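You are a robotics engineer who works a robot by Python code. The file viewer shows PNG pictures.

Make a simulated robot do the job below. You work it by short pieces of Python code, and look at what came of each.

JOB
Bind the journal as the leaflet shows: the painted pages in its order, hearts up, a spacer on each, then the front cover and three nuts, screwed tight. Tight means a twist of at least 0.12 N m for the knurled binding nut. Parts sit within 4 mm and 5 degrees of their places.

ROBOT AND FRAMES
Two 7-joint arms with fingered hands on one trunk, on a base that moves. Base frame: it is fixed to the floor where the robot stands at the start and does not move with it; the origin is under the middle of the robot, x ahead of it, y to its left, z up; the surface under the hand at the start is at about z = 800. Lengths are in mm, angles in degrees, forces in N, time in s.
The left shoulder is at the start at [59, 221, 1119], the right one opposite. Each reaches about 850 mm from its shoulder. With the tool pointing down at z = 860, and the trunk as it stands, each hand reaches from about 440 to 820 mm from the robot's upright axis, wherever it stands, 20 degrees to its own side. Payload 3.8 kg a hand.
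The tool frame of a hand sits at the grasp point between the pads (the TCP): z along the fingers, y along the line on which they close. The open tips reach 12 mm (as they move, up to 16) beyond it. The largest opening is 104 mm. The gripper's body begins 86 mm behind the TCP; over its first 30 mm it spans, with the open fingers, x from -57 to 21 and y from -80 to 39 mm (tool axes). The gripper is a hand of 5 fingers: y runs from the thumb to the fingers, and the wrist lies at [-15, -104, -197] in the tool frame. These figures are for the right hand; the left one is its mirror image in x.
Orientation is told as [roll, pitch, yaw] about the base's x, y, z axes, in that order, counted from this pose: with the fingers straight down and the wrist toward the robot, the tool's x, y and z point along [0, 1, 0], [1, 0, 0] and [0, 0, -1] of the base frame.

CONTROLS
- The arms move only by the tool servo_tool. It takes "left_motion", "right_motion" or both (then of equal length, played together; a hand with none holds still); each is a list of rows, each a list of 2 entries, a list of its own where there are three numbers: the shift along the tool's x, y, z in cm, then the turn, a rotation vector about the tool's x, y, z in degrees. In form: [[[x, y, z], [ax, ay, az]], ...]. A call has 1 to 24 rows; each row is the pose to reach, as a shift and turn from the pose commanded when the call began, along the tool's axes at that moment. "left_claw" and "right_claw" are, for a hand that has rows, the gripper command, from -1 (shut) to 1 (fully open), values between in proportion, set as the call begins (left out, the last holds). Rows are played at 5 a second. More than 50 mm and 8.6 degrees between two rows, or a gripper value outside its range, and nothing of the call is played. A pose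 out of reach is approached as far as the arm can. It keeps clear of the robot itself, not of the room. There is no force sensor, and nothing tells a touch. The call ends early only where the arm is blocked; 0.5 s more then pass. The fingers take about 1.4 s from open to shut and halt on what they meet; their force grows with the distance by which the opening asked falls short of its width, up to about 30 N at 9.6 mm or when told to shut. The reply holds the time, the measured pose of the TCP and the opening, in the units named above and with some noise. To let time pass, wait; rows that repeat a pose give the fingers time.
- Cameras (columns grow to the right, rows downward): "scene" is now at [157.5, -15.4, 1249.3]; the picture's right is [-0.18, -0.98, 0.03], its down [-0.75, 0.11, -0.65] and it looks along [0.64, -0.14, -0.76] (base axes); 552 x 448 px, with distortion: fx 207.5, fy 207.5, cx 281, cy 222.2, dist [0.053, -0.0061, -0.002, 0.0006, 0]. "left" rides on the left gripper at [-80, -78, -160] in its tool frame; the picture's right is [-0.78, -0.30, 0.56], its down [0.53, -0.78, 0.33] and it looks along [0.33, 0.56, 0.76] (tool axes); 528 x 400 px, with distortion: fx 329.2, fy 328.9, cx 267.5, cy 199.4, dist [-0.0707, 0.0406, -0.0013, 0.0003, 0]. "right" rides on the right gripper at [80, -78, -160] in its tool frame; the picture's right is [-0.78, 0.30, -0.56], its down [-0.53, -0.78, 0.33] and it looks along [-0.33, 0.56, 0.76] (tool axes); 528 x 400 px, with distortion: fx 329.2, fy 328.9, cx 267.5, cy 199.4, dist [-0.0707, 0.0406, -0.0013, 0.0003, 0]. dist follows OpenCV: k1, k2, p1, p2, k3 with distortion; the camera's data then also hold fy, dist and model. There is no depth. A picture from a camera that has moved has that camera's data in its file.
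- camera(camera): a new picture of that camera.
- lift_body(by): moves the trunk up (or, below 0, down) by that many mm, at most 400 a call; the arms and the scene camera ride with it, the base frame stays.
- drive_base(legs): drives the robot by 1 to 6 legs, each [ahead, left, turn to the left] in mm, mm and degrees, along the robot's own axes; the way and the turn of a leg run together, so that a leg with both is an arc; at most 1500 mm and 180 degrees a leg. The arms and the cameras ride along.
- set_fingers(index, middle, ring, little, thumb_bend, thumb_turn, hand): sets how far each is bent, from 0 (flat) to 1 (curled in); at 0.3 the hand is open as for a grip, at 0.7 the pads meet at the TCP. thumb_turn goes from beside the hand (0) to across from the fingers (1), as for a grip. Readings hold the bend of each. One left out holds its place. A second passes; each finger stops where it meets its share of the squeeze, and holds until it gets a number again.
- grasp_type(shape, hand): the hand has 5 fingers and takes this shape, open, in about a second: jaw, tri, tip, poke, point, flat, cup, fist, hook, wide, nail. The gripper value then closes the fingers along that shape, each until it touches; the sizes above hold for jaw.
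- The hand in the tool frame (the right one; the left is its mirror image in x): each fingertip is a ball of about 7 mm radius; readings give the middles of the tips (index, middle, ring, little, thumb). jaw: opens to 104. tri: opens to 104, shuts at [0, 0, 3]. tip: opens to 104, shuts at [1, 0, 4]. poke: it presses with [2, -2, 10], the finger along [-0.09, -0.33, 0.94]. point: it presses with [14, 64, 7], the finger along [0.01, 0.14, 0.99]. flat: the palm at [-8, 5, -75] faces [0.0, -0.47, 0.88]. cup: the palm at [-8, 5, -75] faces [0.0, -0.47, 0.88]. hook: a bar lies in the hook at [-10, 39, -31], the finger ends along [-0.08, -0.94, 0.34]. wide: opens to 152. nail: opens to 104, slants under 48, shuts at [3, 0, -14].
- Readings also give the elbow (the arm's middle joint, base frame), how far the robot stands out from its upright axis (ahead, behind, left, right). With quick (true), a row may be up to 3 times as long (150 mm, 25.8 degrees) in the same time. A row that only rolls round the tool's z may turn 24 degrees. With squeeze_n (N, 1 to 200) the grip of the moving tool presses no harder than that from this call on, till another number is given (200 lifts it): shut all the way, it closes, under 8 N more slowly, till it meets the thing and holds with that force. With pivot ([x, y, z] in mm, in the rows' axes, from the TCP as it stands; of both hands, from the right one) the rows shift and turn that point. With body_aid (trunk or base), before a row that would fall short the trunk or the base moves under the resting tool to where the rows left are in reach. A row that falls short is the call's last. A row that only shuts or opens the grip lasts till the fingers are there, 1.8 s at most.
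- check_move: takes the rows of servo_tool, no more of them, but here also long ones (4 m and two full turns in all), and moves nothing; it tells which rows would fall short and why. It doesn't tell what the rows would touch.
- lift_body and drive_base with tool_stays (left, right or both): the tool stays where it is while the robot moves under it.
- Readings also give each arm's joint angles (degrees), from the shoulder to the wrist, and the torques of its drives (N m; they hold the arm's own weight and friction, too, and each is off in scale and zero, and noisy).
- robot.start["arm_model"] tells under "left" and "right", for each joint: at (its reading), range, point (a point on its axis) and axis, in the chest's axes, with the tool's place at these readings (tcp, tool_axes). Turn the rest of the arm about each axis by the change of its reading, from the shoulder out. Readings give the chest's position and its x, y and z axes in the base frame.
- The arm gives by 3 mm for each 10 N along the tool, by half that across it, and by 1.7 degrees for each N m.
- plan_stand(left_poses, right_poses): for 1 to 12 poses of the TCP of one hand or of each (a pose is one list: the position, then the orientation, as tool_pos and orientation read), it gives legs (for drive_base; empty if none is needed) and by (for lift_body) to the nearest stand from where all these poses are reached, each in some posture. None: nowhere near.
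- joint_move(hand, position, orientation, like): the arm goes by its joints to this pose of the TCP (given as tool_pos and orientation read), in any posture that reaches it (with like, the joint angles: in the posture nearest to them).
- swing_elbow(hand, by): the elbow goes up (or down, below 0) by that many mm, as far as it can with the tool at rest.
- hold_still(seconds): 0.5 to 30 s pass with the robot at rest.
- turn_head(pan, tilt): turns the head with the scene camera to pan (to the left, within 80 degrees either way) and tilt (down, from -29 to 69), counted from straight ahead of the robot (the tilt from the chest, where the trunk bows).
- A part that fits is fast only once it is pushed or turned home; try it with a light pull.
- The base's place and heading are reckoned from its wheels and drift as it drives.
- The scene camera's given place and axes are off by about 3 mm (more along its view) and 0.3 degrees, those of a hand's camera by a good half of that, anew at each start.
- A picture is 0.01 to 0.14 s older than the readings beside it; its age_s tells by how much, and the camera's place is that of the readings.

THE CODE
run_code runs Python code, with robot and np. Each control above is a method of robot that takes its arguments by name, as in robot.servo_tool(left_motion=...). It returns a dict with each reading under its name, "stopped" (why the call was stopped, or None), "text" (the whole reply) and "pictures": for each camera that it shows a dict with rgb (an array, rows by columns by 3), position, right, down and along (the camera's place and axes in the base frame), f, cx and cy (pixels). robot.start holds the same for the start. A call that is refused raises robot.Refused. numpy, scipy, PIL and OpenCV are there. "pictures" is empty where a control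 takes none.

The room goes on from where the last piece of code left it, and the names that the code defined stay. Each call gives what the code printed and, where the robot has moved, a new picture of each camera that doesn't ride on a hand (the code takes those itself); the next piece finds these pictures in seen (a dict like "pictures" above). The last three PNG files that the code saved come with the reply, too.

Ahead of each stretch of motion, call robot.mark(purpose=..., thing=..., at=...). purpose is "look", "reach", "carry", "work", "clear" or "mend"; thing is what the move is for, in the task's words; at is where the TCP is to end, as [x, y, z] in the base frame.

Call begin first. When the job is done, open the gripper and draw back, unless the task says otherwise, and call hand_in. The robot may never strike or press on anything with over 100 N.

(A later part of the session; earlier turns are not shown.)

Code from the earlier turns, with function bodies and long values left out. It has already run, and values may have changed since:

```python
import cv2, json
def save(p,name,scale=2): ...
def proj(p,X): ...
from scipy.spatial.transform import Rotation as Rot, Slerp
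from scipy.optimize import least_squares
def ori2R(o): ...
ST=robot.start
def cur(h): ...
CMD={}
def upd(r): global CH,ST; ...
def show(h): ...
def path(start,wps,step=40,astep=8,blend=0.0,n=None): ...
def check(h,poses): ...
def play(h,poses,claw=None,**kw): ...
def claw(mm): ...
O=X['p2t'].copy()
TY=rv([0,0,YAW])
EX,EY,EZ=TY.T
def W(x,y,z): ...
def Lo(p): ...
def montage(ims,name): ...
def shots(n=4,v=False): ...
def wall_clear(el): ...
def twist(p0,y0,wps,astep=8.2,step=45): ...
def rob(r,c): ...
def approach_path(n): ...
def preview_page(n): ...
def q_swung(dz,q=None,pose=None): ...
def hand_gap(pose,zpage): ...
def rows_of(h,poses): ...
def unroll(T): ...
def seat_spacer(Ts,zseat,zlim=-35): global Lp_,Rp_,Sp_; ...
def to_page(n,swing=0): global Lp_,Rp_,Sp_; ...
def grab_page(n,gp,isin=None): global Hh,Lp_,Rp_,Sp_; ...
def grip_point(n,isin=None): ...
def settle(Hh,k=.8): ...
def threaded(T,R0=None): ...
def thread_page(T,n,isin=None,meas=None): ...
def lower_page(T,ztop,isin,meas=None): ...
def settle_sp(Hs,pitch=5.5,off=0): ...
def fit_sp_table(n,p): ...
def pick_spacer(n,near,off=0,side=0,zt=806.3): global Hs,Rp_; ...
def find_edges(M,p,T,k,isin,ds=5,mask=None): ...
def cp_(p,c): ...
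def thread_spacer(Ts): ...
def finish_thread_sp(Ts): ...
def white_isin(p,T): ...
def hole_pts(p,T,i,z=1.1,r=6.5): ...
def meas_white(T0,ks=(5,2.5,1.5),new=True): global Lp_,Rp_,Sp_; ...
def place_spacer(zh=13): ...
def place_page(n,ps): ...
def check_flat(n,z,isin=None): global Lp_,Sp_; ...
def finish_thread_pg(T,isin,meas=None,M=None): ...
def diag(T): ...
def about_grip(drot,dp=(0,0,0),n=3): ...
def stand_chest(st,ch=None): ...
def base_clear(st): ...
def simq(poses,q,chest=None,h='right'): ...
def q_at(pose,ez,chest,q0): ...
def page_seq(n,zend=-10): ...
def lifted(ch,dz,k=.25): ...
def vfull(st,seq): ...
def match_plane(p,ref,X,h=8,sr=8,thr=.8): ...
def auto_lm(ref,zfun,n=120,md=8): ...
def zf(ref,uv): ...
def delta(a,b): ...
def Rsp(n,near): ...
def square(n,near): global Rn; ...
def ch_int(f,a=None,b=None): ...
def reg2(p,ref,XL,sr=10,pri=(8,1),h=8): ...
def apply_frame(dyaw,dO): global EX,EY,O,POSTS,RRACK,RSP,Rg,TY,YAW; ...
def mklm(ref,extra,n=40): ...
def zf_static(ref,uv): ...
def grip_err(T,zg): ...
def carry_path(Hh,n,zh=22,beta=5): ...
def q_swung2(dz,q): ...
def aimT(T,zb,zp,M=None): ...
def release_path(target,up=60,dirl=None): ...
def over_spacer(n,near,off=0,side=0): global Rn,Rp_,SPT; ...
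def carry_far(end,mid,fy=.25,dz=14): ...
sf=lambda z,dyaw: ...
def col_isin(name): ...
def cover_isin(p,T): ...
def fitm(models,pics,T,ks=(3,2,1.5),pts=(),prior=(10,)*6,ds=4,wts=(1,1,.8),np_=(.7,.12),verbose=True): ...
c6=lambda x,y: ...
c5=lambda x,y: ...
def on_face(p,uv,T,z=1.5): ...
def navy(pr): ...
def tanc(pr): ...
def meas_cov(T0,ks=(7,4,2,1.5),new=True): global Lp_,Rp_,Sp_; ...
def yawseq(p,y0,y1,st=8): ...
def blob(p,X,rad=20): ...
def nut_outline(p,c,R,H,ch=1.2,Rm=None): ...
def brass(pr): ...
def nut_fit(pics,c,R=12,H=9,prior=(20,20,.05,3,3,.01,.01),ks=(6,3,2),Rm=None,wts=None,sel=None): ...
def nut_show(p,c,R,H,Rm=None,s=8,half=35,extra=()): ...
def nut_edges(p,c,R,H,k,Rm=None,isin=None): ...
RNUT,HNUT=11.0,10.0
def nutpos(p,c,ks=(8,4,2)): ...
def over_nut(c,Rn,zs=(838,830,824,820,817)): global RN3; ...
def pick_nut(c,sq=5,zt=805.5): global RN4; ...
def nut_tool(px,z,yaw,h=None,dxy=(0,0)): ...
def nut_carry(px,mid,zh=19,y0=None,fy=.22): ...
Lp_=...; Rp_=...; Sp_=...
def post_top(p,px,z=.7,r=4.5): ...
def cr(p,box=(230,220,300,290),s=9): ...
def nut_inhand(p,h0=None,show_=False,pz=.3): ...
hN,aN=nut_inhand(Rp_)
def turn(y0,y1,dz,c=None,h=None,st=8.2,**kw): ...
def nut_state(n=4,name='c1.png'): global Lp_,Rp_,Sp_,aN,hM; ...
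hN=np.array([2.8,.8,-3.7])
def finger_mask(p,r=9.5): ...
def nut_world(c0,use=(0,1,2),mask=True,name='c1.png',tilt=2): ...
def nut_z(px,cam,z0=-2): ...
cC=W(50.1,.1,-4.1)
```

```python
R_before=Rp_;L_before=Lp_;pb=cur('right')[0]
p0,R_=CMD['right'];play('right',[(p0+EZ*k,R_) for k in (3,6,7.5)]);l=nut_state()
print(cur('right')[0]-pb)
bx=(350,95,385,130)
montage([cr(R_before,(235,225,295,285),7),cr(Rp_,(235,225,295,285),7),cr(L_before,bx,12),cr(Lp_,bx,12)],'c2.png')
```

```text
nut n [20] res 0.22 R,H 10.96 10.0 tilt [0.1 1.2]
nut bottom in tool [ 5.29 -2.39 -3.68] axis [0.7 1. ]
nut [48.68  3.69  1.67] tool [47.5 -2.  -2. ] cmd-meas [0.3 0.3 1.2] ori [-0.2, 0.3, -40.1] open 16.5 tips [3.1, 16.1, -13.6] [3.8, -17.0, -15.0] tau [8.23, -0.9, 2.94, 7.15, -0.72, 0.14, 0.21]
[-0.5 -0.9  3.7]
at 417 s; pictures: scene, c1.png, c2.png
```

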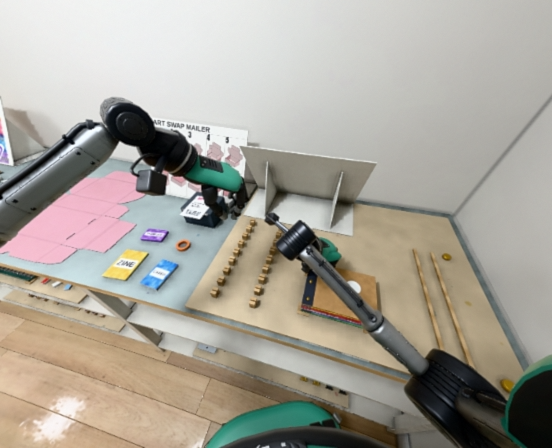

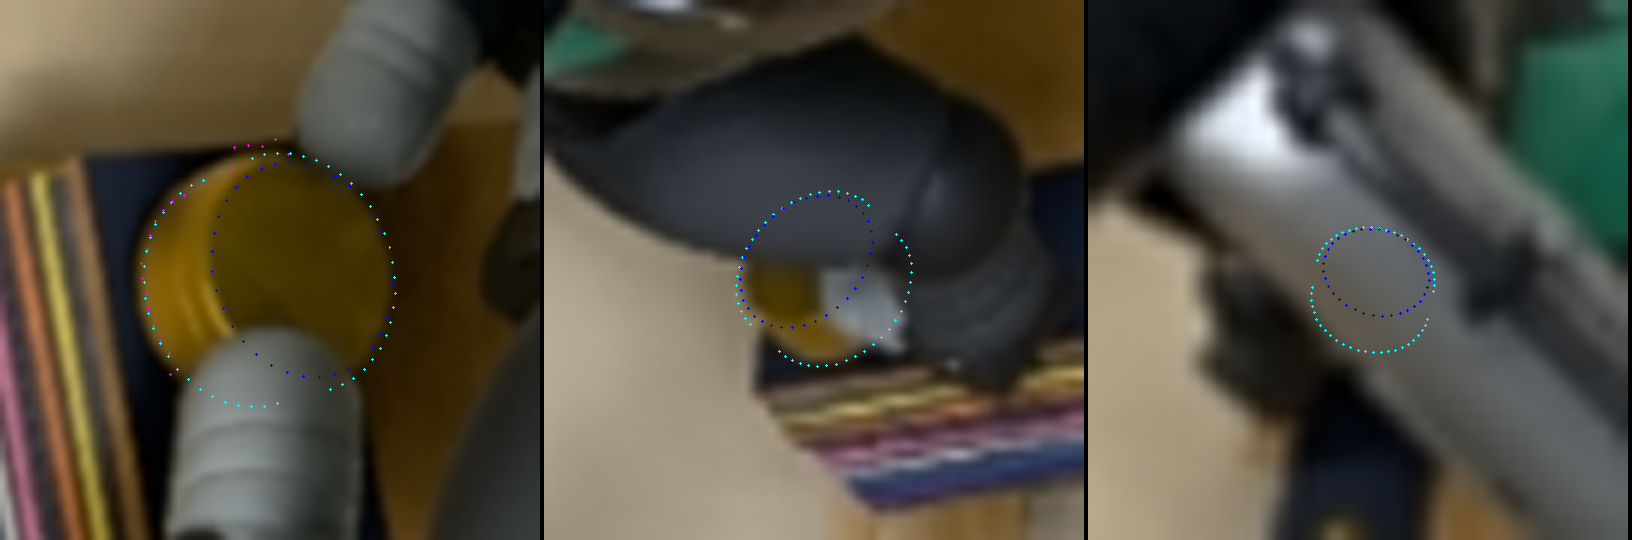

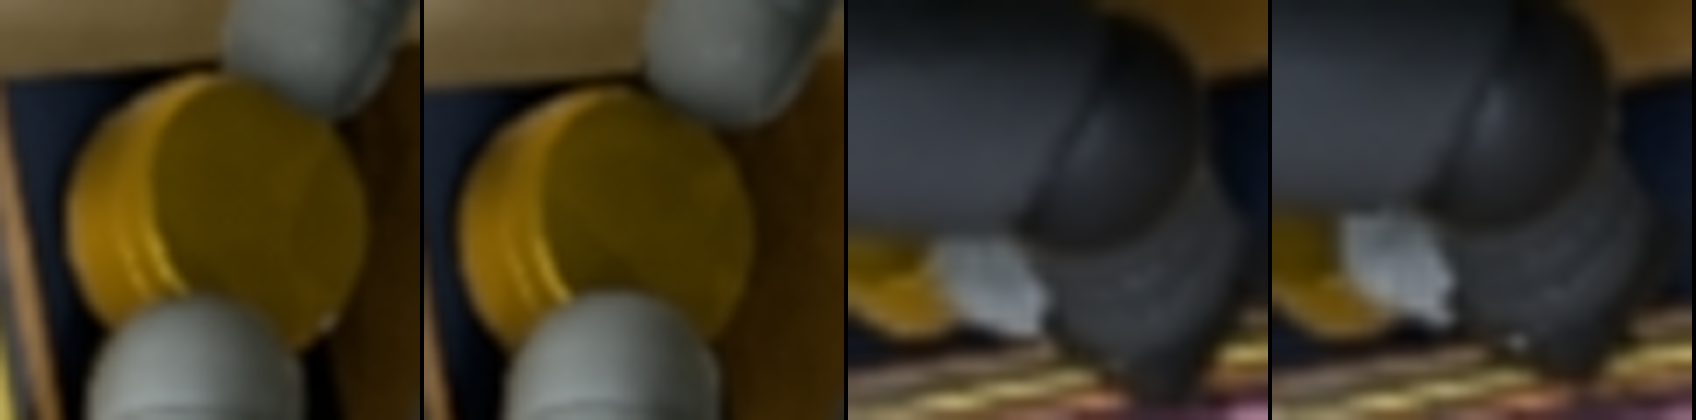

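```python
def nut_zb(px,p,z0=-2,R=10.65):
    z=z0
    for k in (4,2.5,1.5):
        p['_mask']=None;e=nut_edges(p,W(px+.4,.1,z),R,HNUT,k)
        if e is None: return None
        m=e[0][:,2]==0;e=[a[m] for a in e]
        if m.sum()<4: return None
        f=lambda x:rob(((proj(p,W(px+.4,.1,x[0])+e[0]).reshape(-1,2)-e[1])*e[2]).sum(1),.4)
        s=least_squares(f,[z]);z=s.x[0]
    return round(z,2),int(m.sum()),round(float(np.median(np.abs(s.fun))),2)
print(nut_zb(50,L_before),nut_zb(50,Lp_))
def rewind(px,y0,y1,z,opening=36,st=16):
    """open and roll back about the tool's z, the TCP on the post's axis"""
    p0,R_=CMD['right'];c=W(px+.3,.1,0);pz=np.r_[c[:2],O[2]+z]
    ps=[(p0,R_),(p0+(pz-p0)*.5,R_),(pz,R_)]
    n=int(np.ceil(abs(y1-y0)/st));ps+=[(pz,ori2R([0,0,y])) for y in np.linspace(y0,y1,n+1)[1:]]
    Q,E,t=simq(ps,ST['right_joint angles']);assert min(wall_clear(e) for e in E)>30,t
    t2=check('right',ps);assert 'every' in t2,t2
    return play('right',ps,claw=claw(opening),squeeze_n=200)
rewind(50,-40,80,-3.5);show('right')
Rp_,Lp_,Sp_=shots(5);print(nut_zb(50,Lp_),nut_z(50,Lp_),nut_z(50,Sp_));l=nut_world(W(50.4,0,-2),(1,2))
```

```text
(np.float64(-1.24), 8, 0.22) (np.float64(-1.27), 7, 0.13)
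right t 420.1 pos [517.0, -58.4, 862.9] ori [-0.2, 0.1, 79.9] open 36.7 q [23.1, 51.8, -32.1, 109.8, 70.0, -61.5, -28.1] elbow [307.7, -421.1, 1049.7]
nut n [48] res 0.18 R,H 10.57 10.0 tilt [ 0. -0.]
nut n [47] res 0.195 R,H 10.71 10.0 tilt [-0.  0.]
(np.float64(-2.32), 25, 0.27) -2.460654295166364 -3.7348220446403957
nut n [48, 48] res 0.18 R,H 10.59 9.96 tilt [-0.5  0.5]
nut world [49.37  0.6  -1.33]
at 420 s; pictures: scene, c1.png
```

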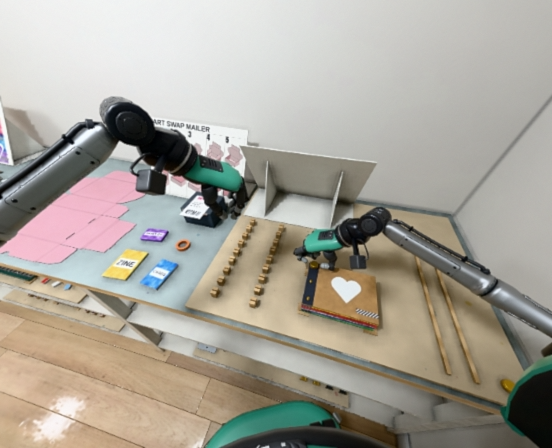

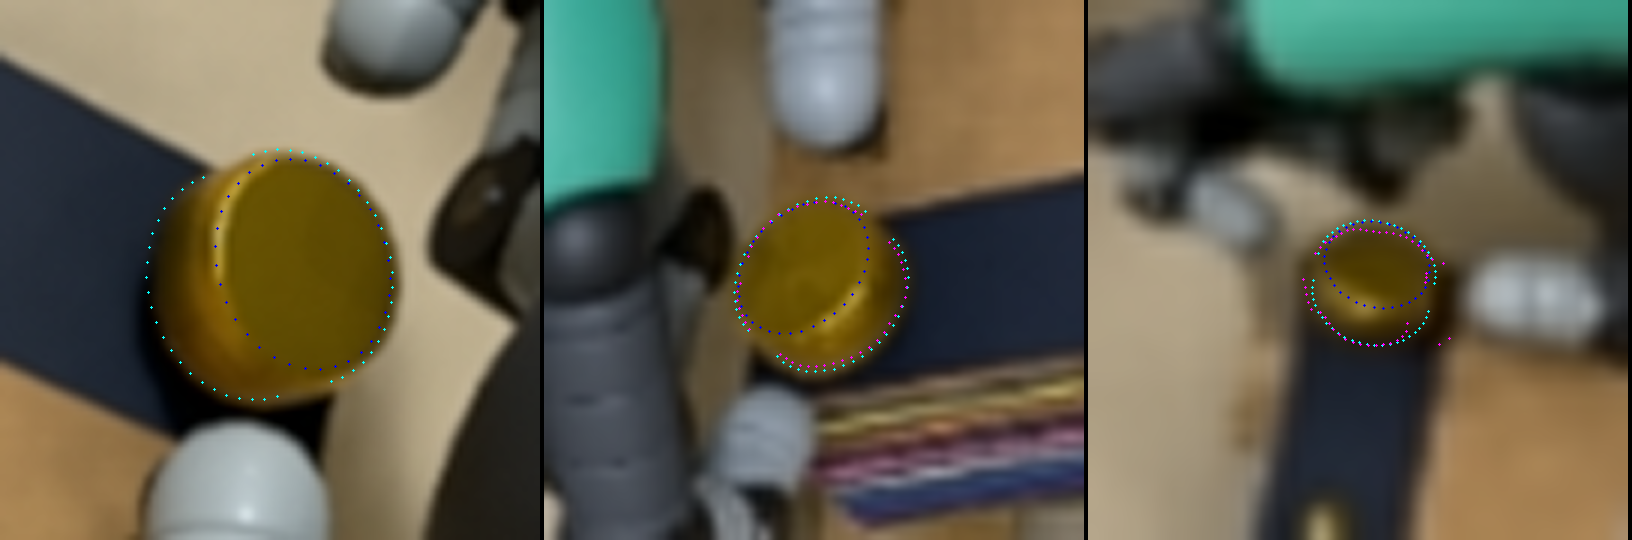

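```python
YA,YB=164,-44
hN=np.array([2.7,-.5,-3.7]);PITCH=3.2
def wind_to(px,y0,y1,zb,st=16,opening=None):
    """roll (open) to y1 and end with the pinch centred on the nut, nails at height zb"""
    p0,R_=CMD['right'];c=W(px+.3,.1,zb);n=int(np.ceil(abs(y1-y0)/st));ps=[]
    end=c-ori2R([0,0,y1])@hN
    if opening: ps=[(p0,R_),(p0+EZ*1,R_)];p0=p0+EZ*1
    mid=np.r_[c[:2],end[2]+1]
    for i,y in enumerate(np.linspace(y0,y1,n+1)[1:]):
        f=(i+1)/n;a=min(1,(i+1)/3) if opening else 1;b=max(0,1-(n-1-i)/3)
        ps.append(((p0+(mid-p0)*a)*(1-b)+end*b,ori2R([0,0,y])))
    Q,E,t=simq(ps,ST['right_joint angles']);assert min(wall_clear(e) for e in E)>30,t
    t2=check('right',ps);assert 'every' in t2,t2
    return play('right',ps,**(dict(claw=claw(opening),squeeze_n=200) if opening else {}))
def regrip(sq):
    p0,R_=CMD['right'];play('right',[(p0,R_)],claw=-1,squeeze_n=sq)
    print('grip',ST['time'],ST['right_opening'],ST['right_fingertips'][0],ST['right_fingertips'][4],Lo(cur('right')[0]).round(1),ST['right_joint torques'])
def state():
    print('t',ST['time'],'tool',Lo(cur('right')[0]).round(1),'cmd-meas',((CMD['right'][0]-cur('right')[0])@TY).round(1),'ori',ST['right_orientation'],'open',ST['right_opening'],'tips',ST['right_fingertips'][0],ST['right_fingertips'][4],'tau',ST['right_joint torques'],'wall',round(wall_clear(np.array(ST['right_elbow']))))
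wind_to(50,80,YA,-1.2);state();regrip(9)
if ST['right_opening']>12:
    turn(YA,YB,-PITCH*(YA-YB)/360,W(50.3,.1,-1.2),st=12);state()
    Rp_,Lp_,Sp_=shots(4);print(nut_zb(50,Lp_,-4));montage([cr(Rp_,(225,215,305,300),6),cr(Lp_,(345,90,390,135),11)],'c1.png')
```

```text
t 421.8 tool [51.3  3.6 -4.2] cmd-meas [-1.  -0.8 -0.7] ori [0.1, 0.0, 164.0] open 36.7 tips [1.2, 25.0, -14.2] [2.0, -25.9, -15.0] tau [11.21, 3.04, 7.18, 3.34, 0.87, -0.3, 0.1] wall 183
grip 423.7 17.5 [2.9, 16.0, -14.0] [2.8, -17.3, -15.1] [50.8  3.3 -4.7] [10.95, 3.62, 7.39, 3.43, 0.52, -0.13, 0.16]
t 427.8 tool [48.3 -1.1 -4.5] cmd-meas [ 0.7 -1.2 -2.2] ori [0.2, 0.0, -44.2] open 17.5 tips [2.9, 16.0, -14.0] [2.6, -16.8, -14.9] tau [7.45, 0.55, 3.79, 5.14, -1.17, 0.73, 0.37] wall 231
(np.float64(-1.98), 6, 0.03)
at 428 s; pictures: scene, c1.png
```

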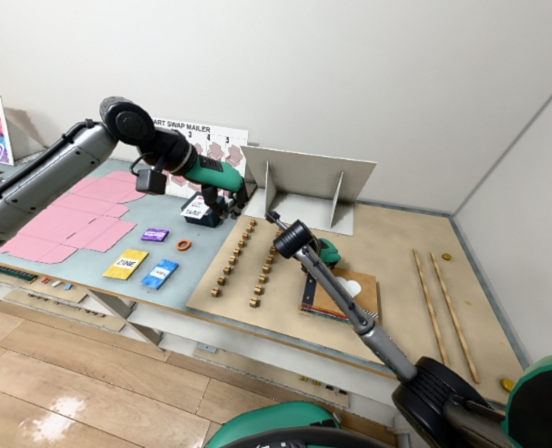

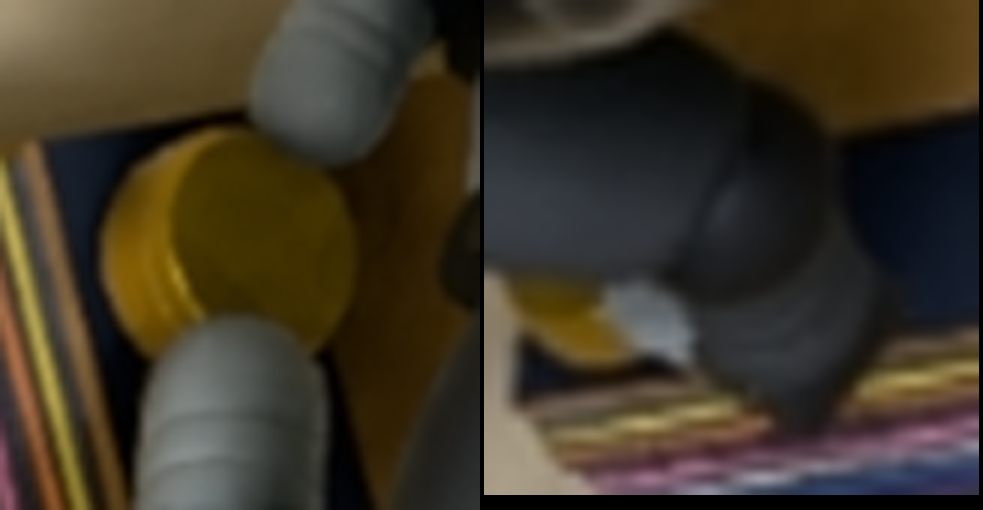

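```python
wind_to(50,YB,80,-2,opening=36);state()
Rp_,Lp_,Sp_=shots(6);print(nut_zb(50,Lp_),nut_z(50,Lp_),nut_z(50,Sp_));l=nut_world(W(50.4,0,-3),(1,2))
```

```text
t 431.1 tool [52.7  2.2 -6.2] cmd-meas [ 0.3 -1.9  0.5] ori [-0.2, 0.1, 80.2] open 35.6 tips [2.8, 26.1, -13.4] [1.4, -26.7, -15.3] tau [7.74, 5.99, 7.86, 4.44, 0.67, 0.45, 0.16] wall 67
nut n [50] res 0.11 R,H 10.57 10.0 tilt [-0.  0.]
nut n [44] res 0.175 R,H 10.8 10.0 tilt [-0.  0.]
(np.float64(-2.24), 25, 0.11) -2.3841916104156553 -2.9420647486333564
nut n [50, 45] res 0.19 R,H 10.67 9.96 tilt [-0.4  0.6]
nut world [50.84 -0.19 -3.05]
at 431 s; pictures: scene, c1.png
```

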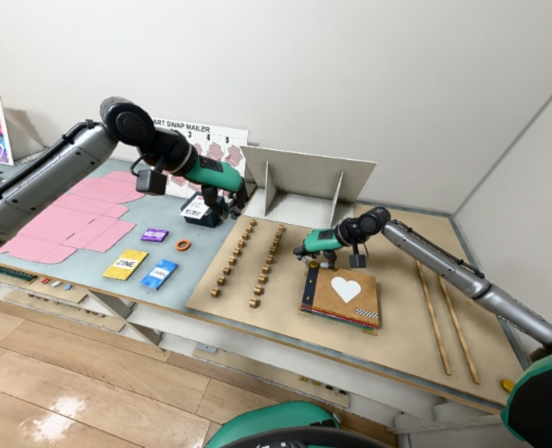

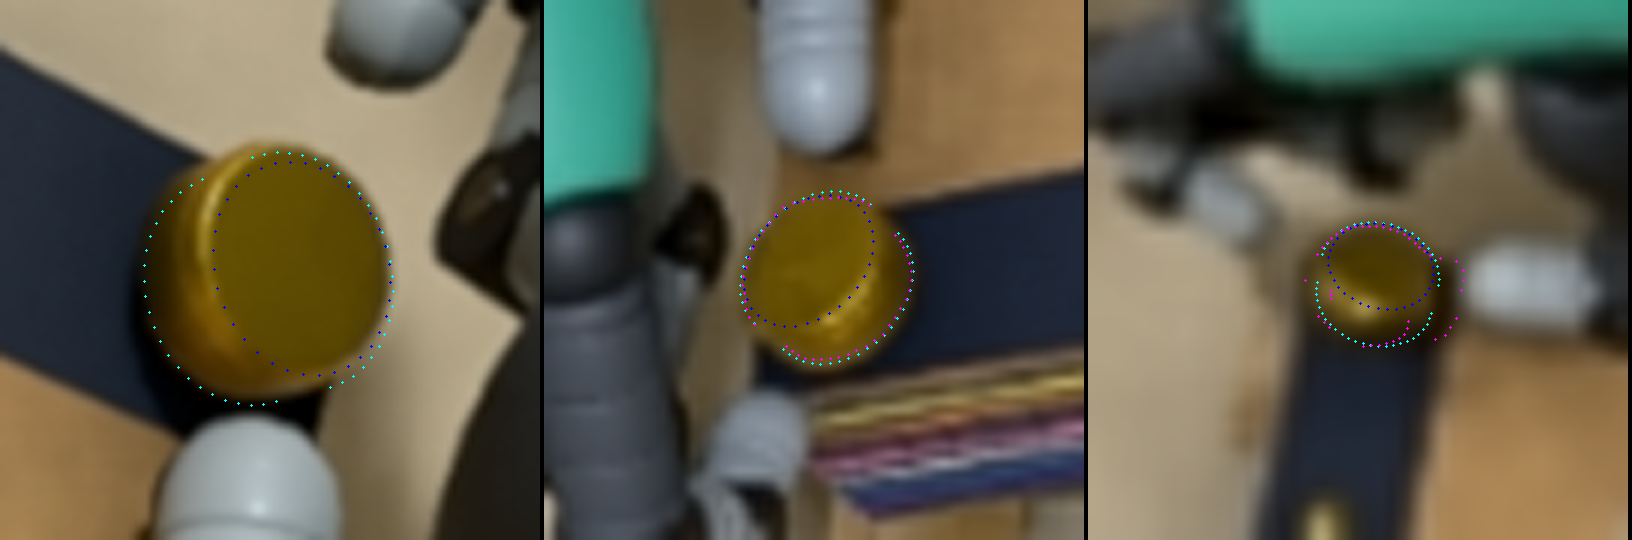

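```python
p0,R_=CMD['right'];pu=W(50.3,-.8,17)
play('right',path(CMD['right'],[(pu,R_)],n=2));upd(robot.grasp_type(shape='tri',hand='right'))
hT=np.array([0,.8,3.8])
def tri_pose(px,zc,yaw): R_=ori2R([0,0,yaw]);return (W(px+.3,.1,zc)-R_@hT,R_)
ys=np.linspace(80,YA,8)[1:];zs=[13,13,13,12,8,4,2.2]
ps=[tri_pose(50,z,y) for z,y in zip(zs,ys)];Q,E,t=simq(ps,ST['right_joint angles']);t2=check('right',ps);print(t,t2)
play('right',ps,claw=claw(36),squeeze_n=200);state();print(ST['right_fingertips'])
Rp_,Lp_,Sp_=shots(4);montage([nut_show(Rp_,W(50.4,.1,-2.4),RNUT,HNUT,s=6,half=60),nut_show(Sp_,W(50.4,.1,-2.4),RNUT,HNUT,s=14,half=25)],'c1.png')
```

```text
wall 73 table 160 err 0.0 min|j6| 71 margin [91, 56, 99, 37, 75, 7, 64] maxdq 12 every row is in reach
Traceback (most recent call last):
  File "code209", line 7, in <module>
    play('right',ps,claw=claw(36),squeeze_n=200);state();print(ST['right_fingertips'])
    ~~~~^^^^^^^^^^^^^^^^^^^^^^^^^^^^^^^^^^^^^^^^
  File "code11", line 36, in play
    r=upd(robot.servo_tool(**a));CMD[h]=ps[-1]
          ~~~~~~~~~~~~~~~~^^^^^
Refused: row 5 steps farther than a row can; nothing moved
at 433 s; pictures: scene
```

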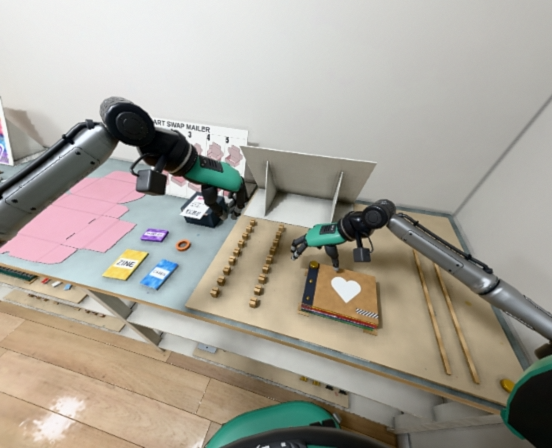

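```python
import inspect
state()
```

```text
t 432.7 tool [50.4 -0.2 18.2] cmd-meas [-0.1 -0.6 -1.2] ori [0.1, -0.1, 80.0] open 91.7 tips [7.4, 57.2, 3.2] [2.3, -58.2, 1.5] tau [7.48, 6.49, 7.7, 4.37, 0.64, 0.54, 0.17] wall 63
at 433 s; pictures: none, as the robot has not moved
```

```python
robot.mark(purpose="work",thing="knurled binding nut on the far post",at=list(W(50,0,6)))
p0,R0=CMD['right']
pe,Re=tri_pose(50,2.2,164)
ps=twist(p0,80,[(pe+EZ*5,135),(pe,164)],astep=8.4)
Q,E,t=simq(ps,ST['right_joint angles']);print(t,min(wall_clear(e) for e in E));print(check('right',ps))
play('right',ps,claw=claw(36),squeeze_n=200)
state();print(ST['right_fingertips'])
Rp_,Lp_,Sp_=shots(3)
cn=W(50.4,.1,-2.4)
montage([nut_show(Rp_,cn,RNUT,HNUT,s=4,half=70),nut_show(Lp_,cn,RNUT,HNUT,s=6,half=45),nut_show(Sp_,cn,RNUT,HNUT,s=10,half=27)],'c1.png')
```

```text
wall 69 table 159 err 0.0 min|j6| 69 margin [90, 56, 99, 36, 76, 7, 64] maxdq 9 69.71342721025735
every row is in reach
t 436.2 tool [50.7  0.6  7. ] cmd-meas [ 0.3 -0.6 -1. ] ori [-0.1, -0.2, 163.9] open 35.9 tips [8.8, 24.6, 4.5] [-0.4, -27.0, 2.7] tau [10.8, 2.74, 7.61, 3.21, 0.94, -0.16, 0.24] wall 175
[[8.8, 24.6, 4.5], [-9.3, 24.7, 3.5], [-24.8, -6.7, -54.7], [-36.0, -7.7, -61.4], [-0.4, -27.0, 2.7]]
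at 436 s; pictures: scene, c1.png
```

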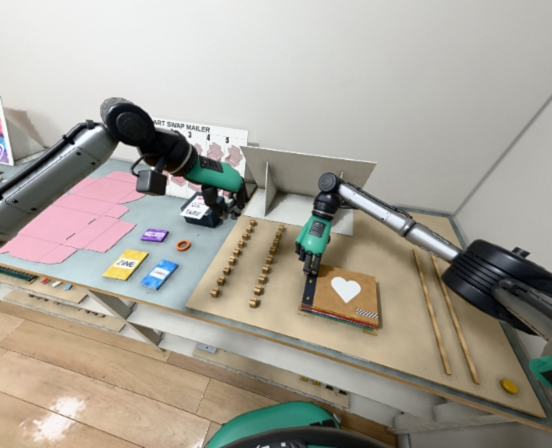

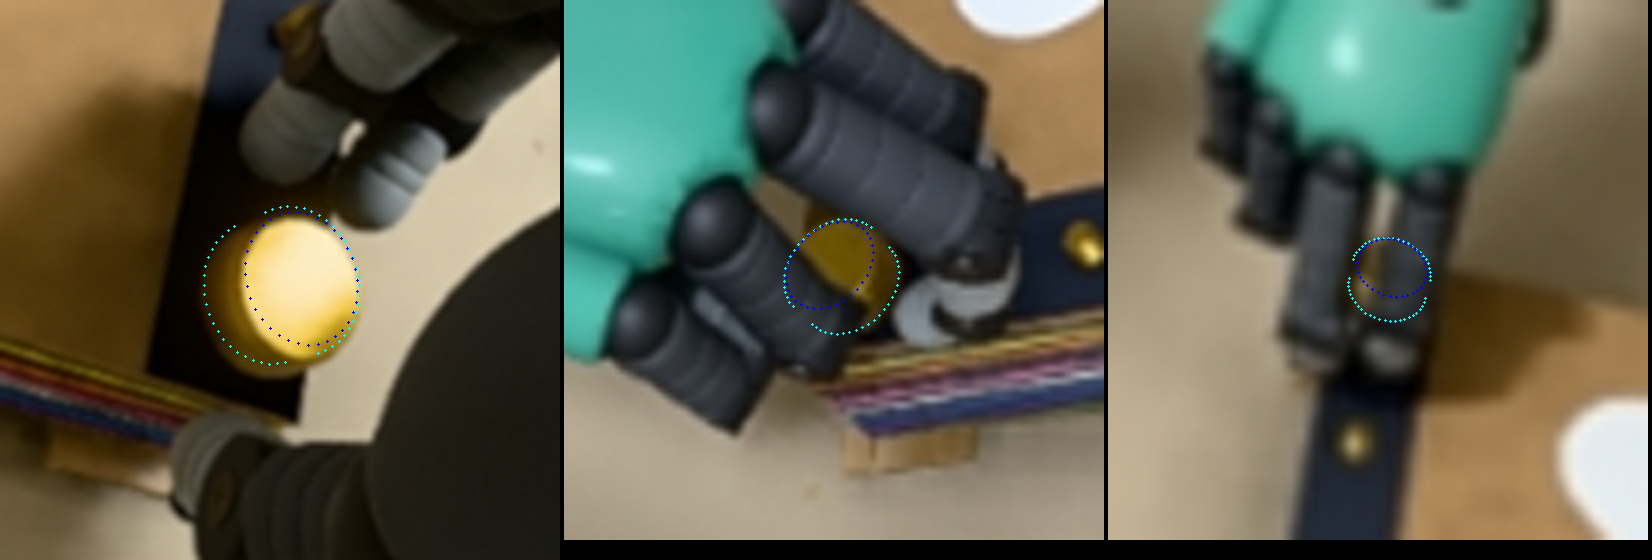

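```python
regrip(12)
print(ST['right_fingertips']);state()
Rp_,Lp_,Sp_=shots(3)
montage([nut_show(Rp_,cn,RNUT,HNUT,s=4,half=70),nut_show(Lp_,cn,RNUT,HNUT,s=6,half=45),nut_show(Sp_,cn,RNUT,HNUT,s=10,half=27)],'c1.png')
```

```text
grip 437.9 17.4 [7.4, 14.8, 4.4] [-0.5, -14.5, 2.0] [50.4  0.5  6.7] [11.57, 3.58, 7.93, 3.5, 0.9, -0.14, 0.14]
[[7.4, 14.8, 4.4], [-9.5, 14.9, 3.3], [-25.0, -6.8, -59.7], [-35.8, -8.2, -65.9], [-0.5, -14.5, 2.0]]
t 437.9 tool [50.4  0.5  6.7] cmd-meas [ 0.6 -0.6 -0.7] ori [-0.1, -0.3, 163.8] open 17.4 tips [7.4, 14.8, 4.4] [-0.5, -14.5, 2.0] tau [11.57, 3.58, 7.93, 3.5, 0.9, -0.14, 0.14] wall 177
at 438 s; pictures: scene, c1.png
```

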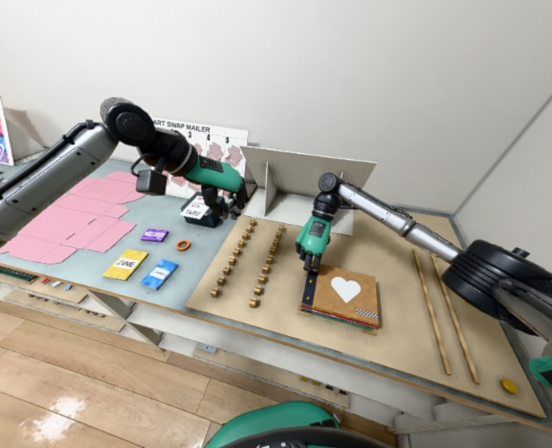

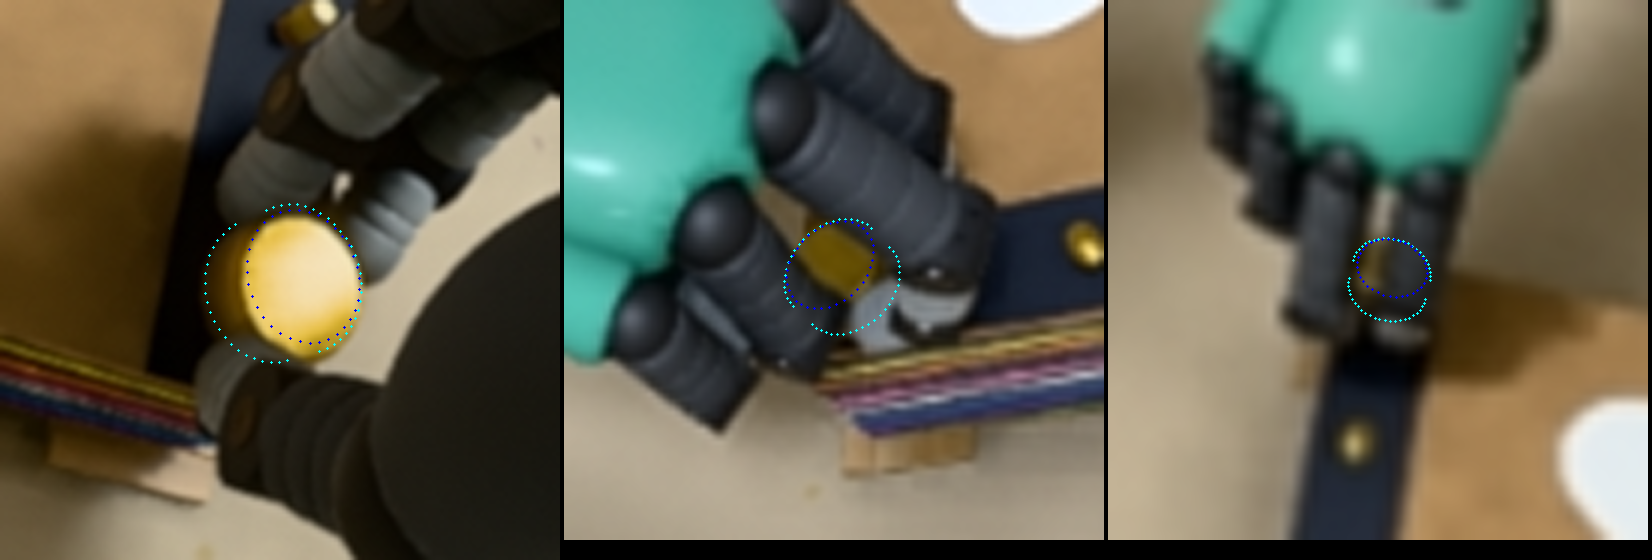

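```python
def rd(tag=''):
    p,R_=cur('right');print(tag,'t',ST['time'],Lo(p).round(1),'d',((CMD['right'][0]-p)@TY).round(1),ST['right_orientation'],ST['right_opening'],ST['right_fingertips'][0],ST['right_fingertips'][1],ST['right_fingertips'][4],ST['right_joint torques'][4:])
turn(164,80,-.8,c=W(50.3,.1,2.2),h=hT,st=12);rd()
Rp_,Lp_,Sp_=shots(3);A1=(Rp_,Lp_);print(nut_z(50,Lp_),nut_z(50,Rp_))
m1=[nut_show(Rp_,cn,RNUT,HNUT,s=4,half=50),nut_show(Lp_,cn,RNUT,HNUT,s=8,half=25)]
turn(80,-44,-1.0,c=W(50.3,.1,1.4),h=hT,st=12.4);rd()
Rp_,Lp_,Sp_=shots(3);print(nut_z(50,Lp_),nut_z(50,Rp_))
montage(m1+[nut_show(Rp_,cn,RNUT,HNUT,s=4,half=50),nut_show(Lp_,cn,RNUT,HNUT,s=8,half=25)],'c1.png')
```

```text
t 439.8 [49.6 -0.1  6.2] d [ 0.6 -0.6 -1. ] [0.2, 0.1, 79.7] 15.0 [9.0, 13.5, 3.7] [-9.2, 13.4, 3.0] [0.6, -15.4, 3.1] [0.15, 0.63, 0.11]
nut n [15] res 0.09 R,H 10.67 10.0 tilt [-0.  0.]
nut n [22] res 0.505 R,H 11.18 10.0 tilt [-0. -0.]
-2.698318739095839 -4.67270638008722
 t 442.4 [51.3  2.   5.6] d [-1.6 -1.4 -1.4] [-0.1, 0.2, -44.4] 15.4 [8.2, 13.2, 4.4] [-9.2, 13.4, 3.0] [-0.5, -15.2, 2.2] [-0.63, -0.2, 0.16]
numpy/_core/fromnumeric.py:3860: RuntimeWarning: Mean of empty slice.
  return _methods._mean(a, axis=axis, dtype=dtype,
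numpy/_core/_methods.py:144: RuntimeWarning: invalid value encountered in scalar divide
  ret = ret.dtype.type(ret / rcount)
nut n [0] res nan R,H 11.0 10.0 tilt [0. 0.]
nut n [21] res 0.295 R,H 11.18 10.0 tilt [0. 0.]
-2.0 -2.650187299113327
at 442 s; pictures: scene, c1.png
```

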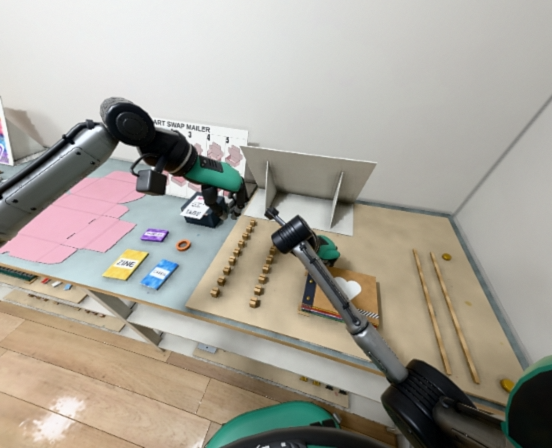

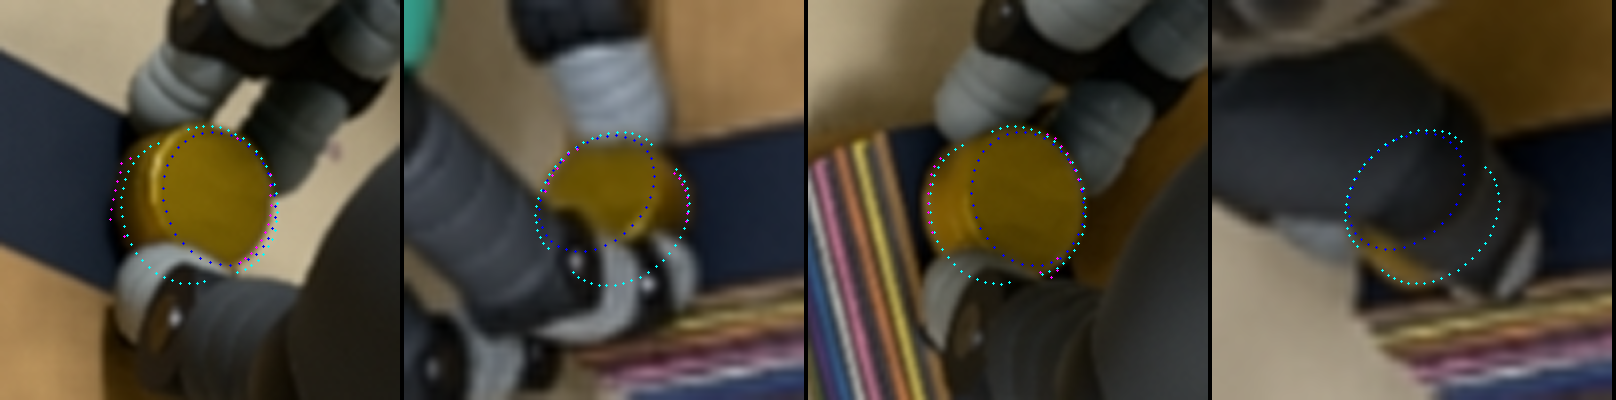

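```python
def wind_tri(px,y0,y1,zc,opening=None,st=16):
    p0,R_=CMD['right'];c0=p0+R_@hT;c=W(px+.3,.1,zc);n=int(np.ceil(abs(y1-y0)/st));ps=[]
    if opening: ps=[(p0,R_)]
    for i,y in enumerate(np.linspace(y0,y1,n+1)[1:]):
        f=(i+1)/n;Rr=ori2R([0,0,y]);ps.append((c0+(c-c0)*f-Rr@hT,Rr))
    Q,E,t=simq(ps,ST['right_joint angles']);assert min(wall_clear(e) for e in E)>30,t
    t2=check('right',ps);assert 'every' in t2,t2
    return play('right',ps,**(dict(claw=claw(opening),squeeze_n=200) if opening else {}))
wind_tri(50,-44,80,2.0,opening=38);rd()
Rp_,Lp_,Sp_=shots(6);print(nut_z(50,Lp_),nut_z(50,Rp_),nut_z(50,Sp_),nut_zb(50,Lp_))
montage([nut_show(Rp_,cn,RNUT,HNUT,s=6,half=45),nut_show(Lp_,cn,RNUT,HNUT,s=10,half=27),nut_show(Sp_,cn,RNUT,HNUT,s=18,half=15)],'c1.png')
```

```text
t 445.7 [50.7  0.9  7.2] d [-0.5 -1.6 -1.4] [-0.1, 0.0, 79.7] 39.3 [9.1, 26.8, 3.9] [-8.8, 25.8, 2.5] [-0.3, -27.0, 3.1] [0.71, 0.44, 0.14]
nut n [50] res 0.12 R,H 10.54 10.0 tilt [ 0. -0.]
nut n [49] res 0.37 R,H 11.24 10.0 tilt [-0. -0.]
nut n [36] res 0.145 R,H 10.76 10.0 tilt [-0.  0.]
-2.5713781425148454 -3.503582187079701 -3.524115459203017 (np.float64(-2.41), 25, 0.2)
at 446 s; pictures: scene, c1.png
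```

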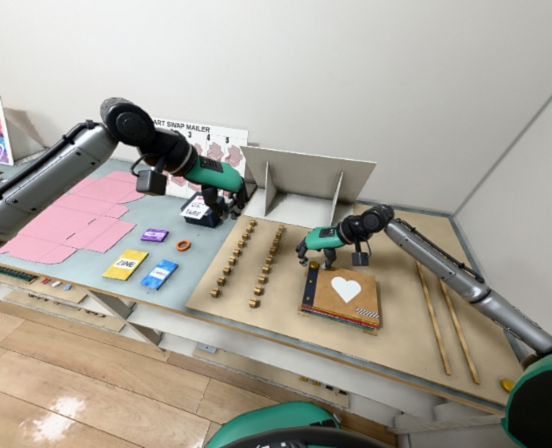

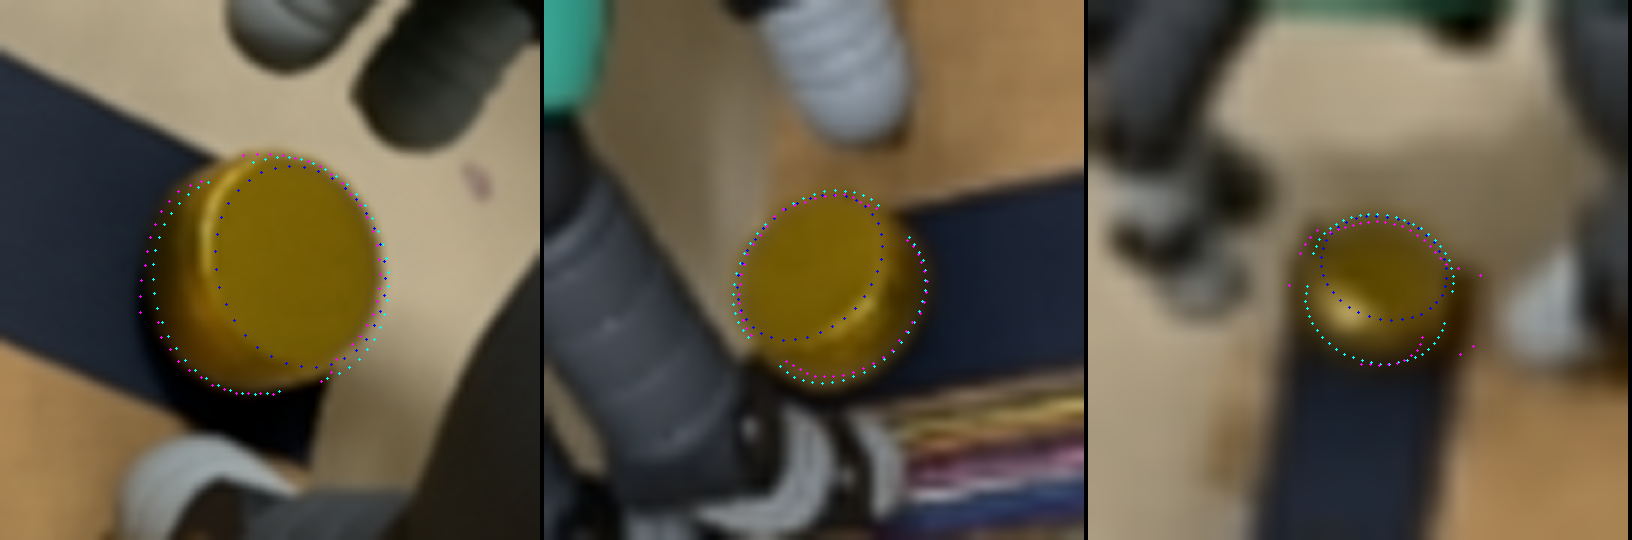

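```python
import time;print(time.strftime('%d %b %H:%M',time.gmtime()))
def avgread(n=8):
    o=[];t=[];p=[];f=[]
    for i in range(n):
        r=robot.camera(camera='right');o.append(r['right_orientation']);t.append(r['right_joint torques']);p.append(r['right_tool_pos']);f.append(np.array(r['right_fingertips'])[[0,1,4]])
    o=np.array(o);print(' ori',o.mean(0).round(2),'sd',o.std(0).round(2),'d',((CMD['right'][0]-np.mean(p,0))@TY).round(2),'tau',np.mean(t,0).round(2),'tips',np.mean(f,0).round(1).tolist());return o.mean(0),np.mean(t,0),np.mean(p,0)
a0=avgread()
regrip(25);a1=avgread();P1=shots(3)
turn(80,60,-.3,c=W(50.3,.1,2.0),h=hT,st=7);a2=avgread();P2=shots(3)
montage([nut_show(P1[0],cn,RNUT,HNUT,s=3,half=70),nut_show(P1[1],cn,RNUT,HNUT,s=6,half=35),nut_show(P2[0],cn,RNUT,HNUT,s=3,half=70),nut_show(P2[1],cn,RNUT,HNUT,s=6,half=35)],'c1.png')
```

```text
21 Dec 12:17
Traceback (most recent call last):
  File "code215", line 7, in <module>
    a0=avgread()
  File "code215", line 5, in avgread
    r=robot.camera(camera='right');o.append(r['right_orientation']);t.append(r['right_joint torques']);p.append(r['right_tool_pos']);f.append(np.array(r['right_fingertips'])[[0,1,4]])
                                            ~^^^^^^^^^^^^^^^^^^^^^
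KeyError: 'right_orientation'
at 446 s; pictures: none, as the robot has not moved
```

```python
r=robot.camera(camera='right');print(r.keys());print(r['text']);print({k:v for k,v in r['pictures']['right'].items() if k!='rgb'})
```

```text
dict_keys(['stopped', 'text', 'taken', 'pictures'])
taken
{'position': array([ 424.2, -120.8, 1032.4]), 'right': array([0.82, 0.15, 0.56]), 'down': array([ 0.39, -0.86, -0.33]), 'along': array([ 0.43,  0.49, -0.76]), 'f': 329.2, 'cx': 267.5, 'cy': 199.4, 'fy': 328.9, 'dist': array([-0.07,  0.04, -0.  ,  0.  ,  0.  ]), 'model': 'radial', 'age_s': 0.026}
at 446 s; pictures: none, as the robot has not moved
```

```python
CR=np.array([[-0.78,0.30,-0.56],[-0.53,-0.78,0.33],[-0.33,0.56,0.76]]).T
st0=robot.start['pictures']['right'] if 'right' in robot.start['pictures'] else None
def camyaw(n=12):
    ps=[robot.camera(camera='right')['pictures']['right'] for i in range(n)]
    M=[np.array([p['right'],p['down'],p['along']]).T for p in ps];Rc=CMD['right'][1]
    v=np.array([Rot.from_matrix(m@CR.T@Rc.T).as_rotvec(degrees=True)@Rc for m in M]);pp=np.array([p['position'] for p in ps])
    print('  rot in tool axes',v.mean(0).round(2),'sd',v.std(0).round(3),'pos sd',pp.std(0).round(2));return v.mean(0)
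a0=camyaw();rd()
regrip(25);a1=camyaw();rd();P1=shots(3)
turn(80,60,-.3,c=W(50.3,.1,2.0),h=hT,st=7);a2=camyaw();rd();P2=shots(3)
montage([nut_show(P1[0],cn,RNUT,HNUT,s=3,half=70),nut_show(P1[1],cn,RNUT,HNUT,s=6,half=35),nut_show(P2[0],cn,RNUT,HNUT,s=3,half=70),nut_show(P2[1],cn,RNUT,HNUT,s=6,half=35)],'c1.png')
```

```text
rot in tool axes [ 0.02 -0.03  0.33] sd [0. 0. 0.] pos sd [0. 0. 0.]
 t 445.7 [50.7  0.9  7.2] d [-0.5 -1.6 -1.4] [-0.1, 0.0, 79.7] 39.3 [9.1, 26.8, 3.9] [-8.8, 25.8, 2.5] [-0.3, -27.0, 3.1] [0.71, 0.44, 0.14]
grip 447.4 11.2 [11.7, 11.9, 4.4] [0.6, -15.9, 3.1] [51.   1.   6.9] [7.57, 6.44, 7.18, 4.47, 0.55, 0.23, 0.19]
  rot in tool axes [-0.03  0.01  0.37] sd [0. 0. 0.] pos sd [0. 0. 0.]
 t 447.4 [51.   1.   6.9] d [-0.8 -1.7 -1.1] [0.0, -0.1, 79.7] 11.2 [11.7, 11.9, 4.4] [-8.1, 13.0, 4.3] [0.6, -15.9, 3.1] [0.55, 0.23, 0.19]
  rot in tool axes [-0.31 -0.    0.34] sd [0. 0. 0.] pos sd [0. 0. 0.]
 t 448.6 [50.5  0.8  6.7] d [-0.6 -1.5 -1.2] [0.2, -0.3, 59.8] 9.5 [9.1, 11.5, 5.5] [-8.3, 12.0, 4.0] [-0.6, -16.3, 2.7] [0.7, 0.1, 0.16]
at 449 s; pictures: scene, c1.png
```

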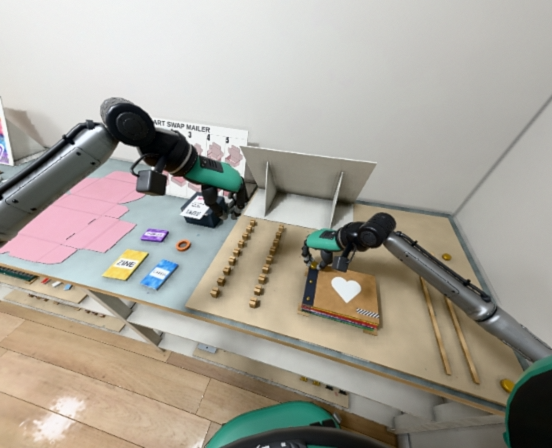

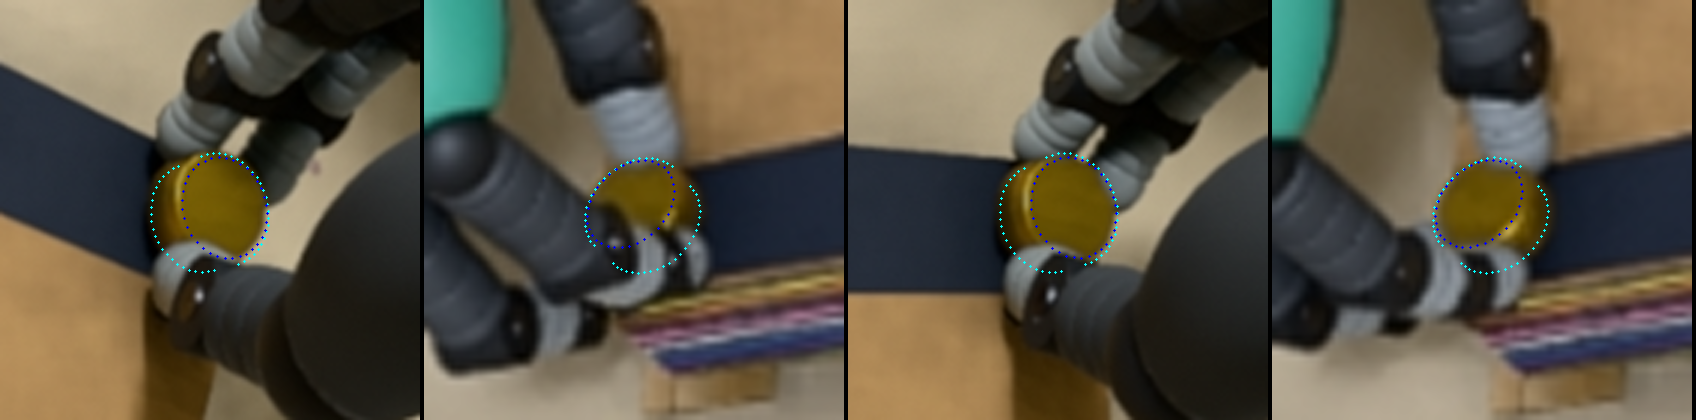

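```python
def topview(p,z,cx,cy,half,s=4):
    g=np.arange(-half,half,1/s);X,Y=np.meshgrid(g,g)
    Pw=W(cx,cy,z)+(-Y.ravel()[:,None])*(W(1,0,0)-W(0,0,0))+(-X.ravel()[:,None])*(W(0,1,0)-W(0,0,0))
    uv=proj(p,Pw).reshape(X.shape+(2,)).astype(np.float32)
    return cv2.remap(p['rgb'],uv[...,0],uv[...,1],cv2.INTER_CUBIC)
ims=[topview(q,-7.1,20,-10,70) for q in (Rp_,P1[0],P2[0])]
montage(ims,'c1.png')
ims=[topview(q,7.6,50.4,0,18,s=11) for q in (Rp_,P1[0],P2[0])]
ims=[np.clip((i.astype(float)-[110,80,0])*6+128,0,255).astype(np.uint8) for i in ims]
montage(ims,'c2.png')
```

```text
at 449 s; pictures: c1.png, c2.png
```

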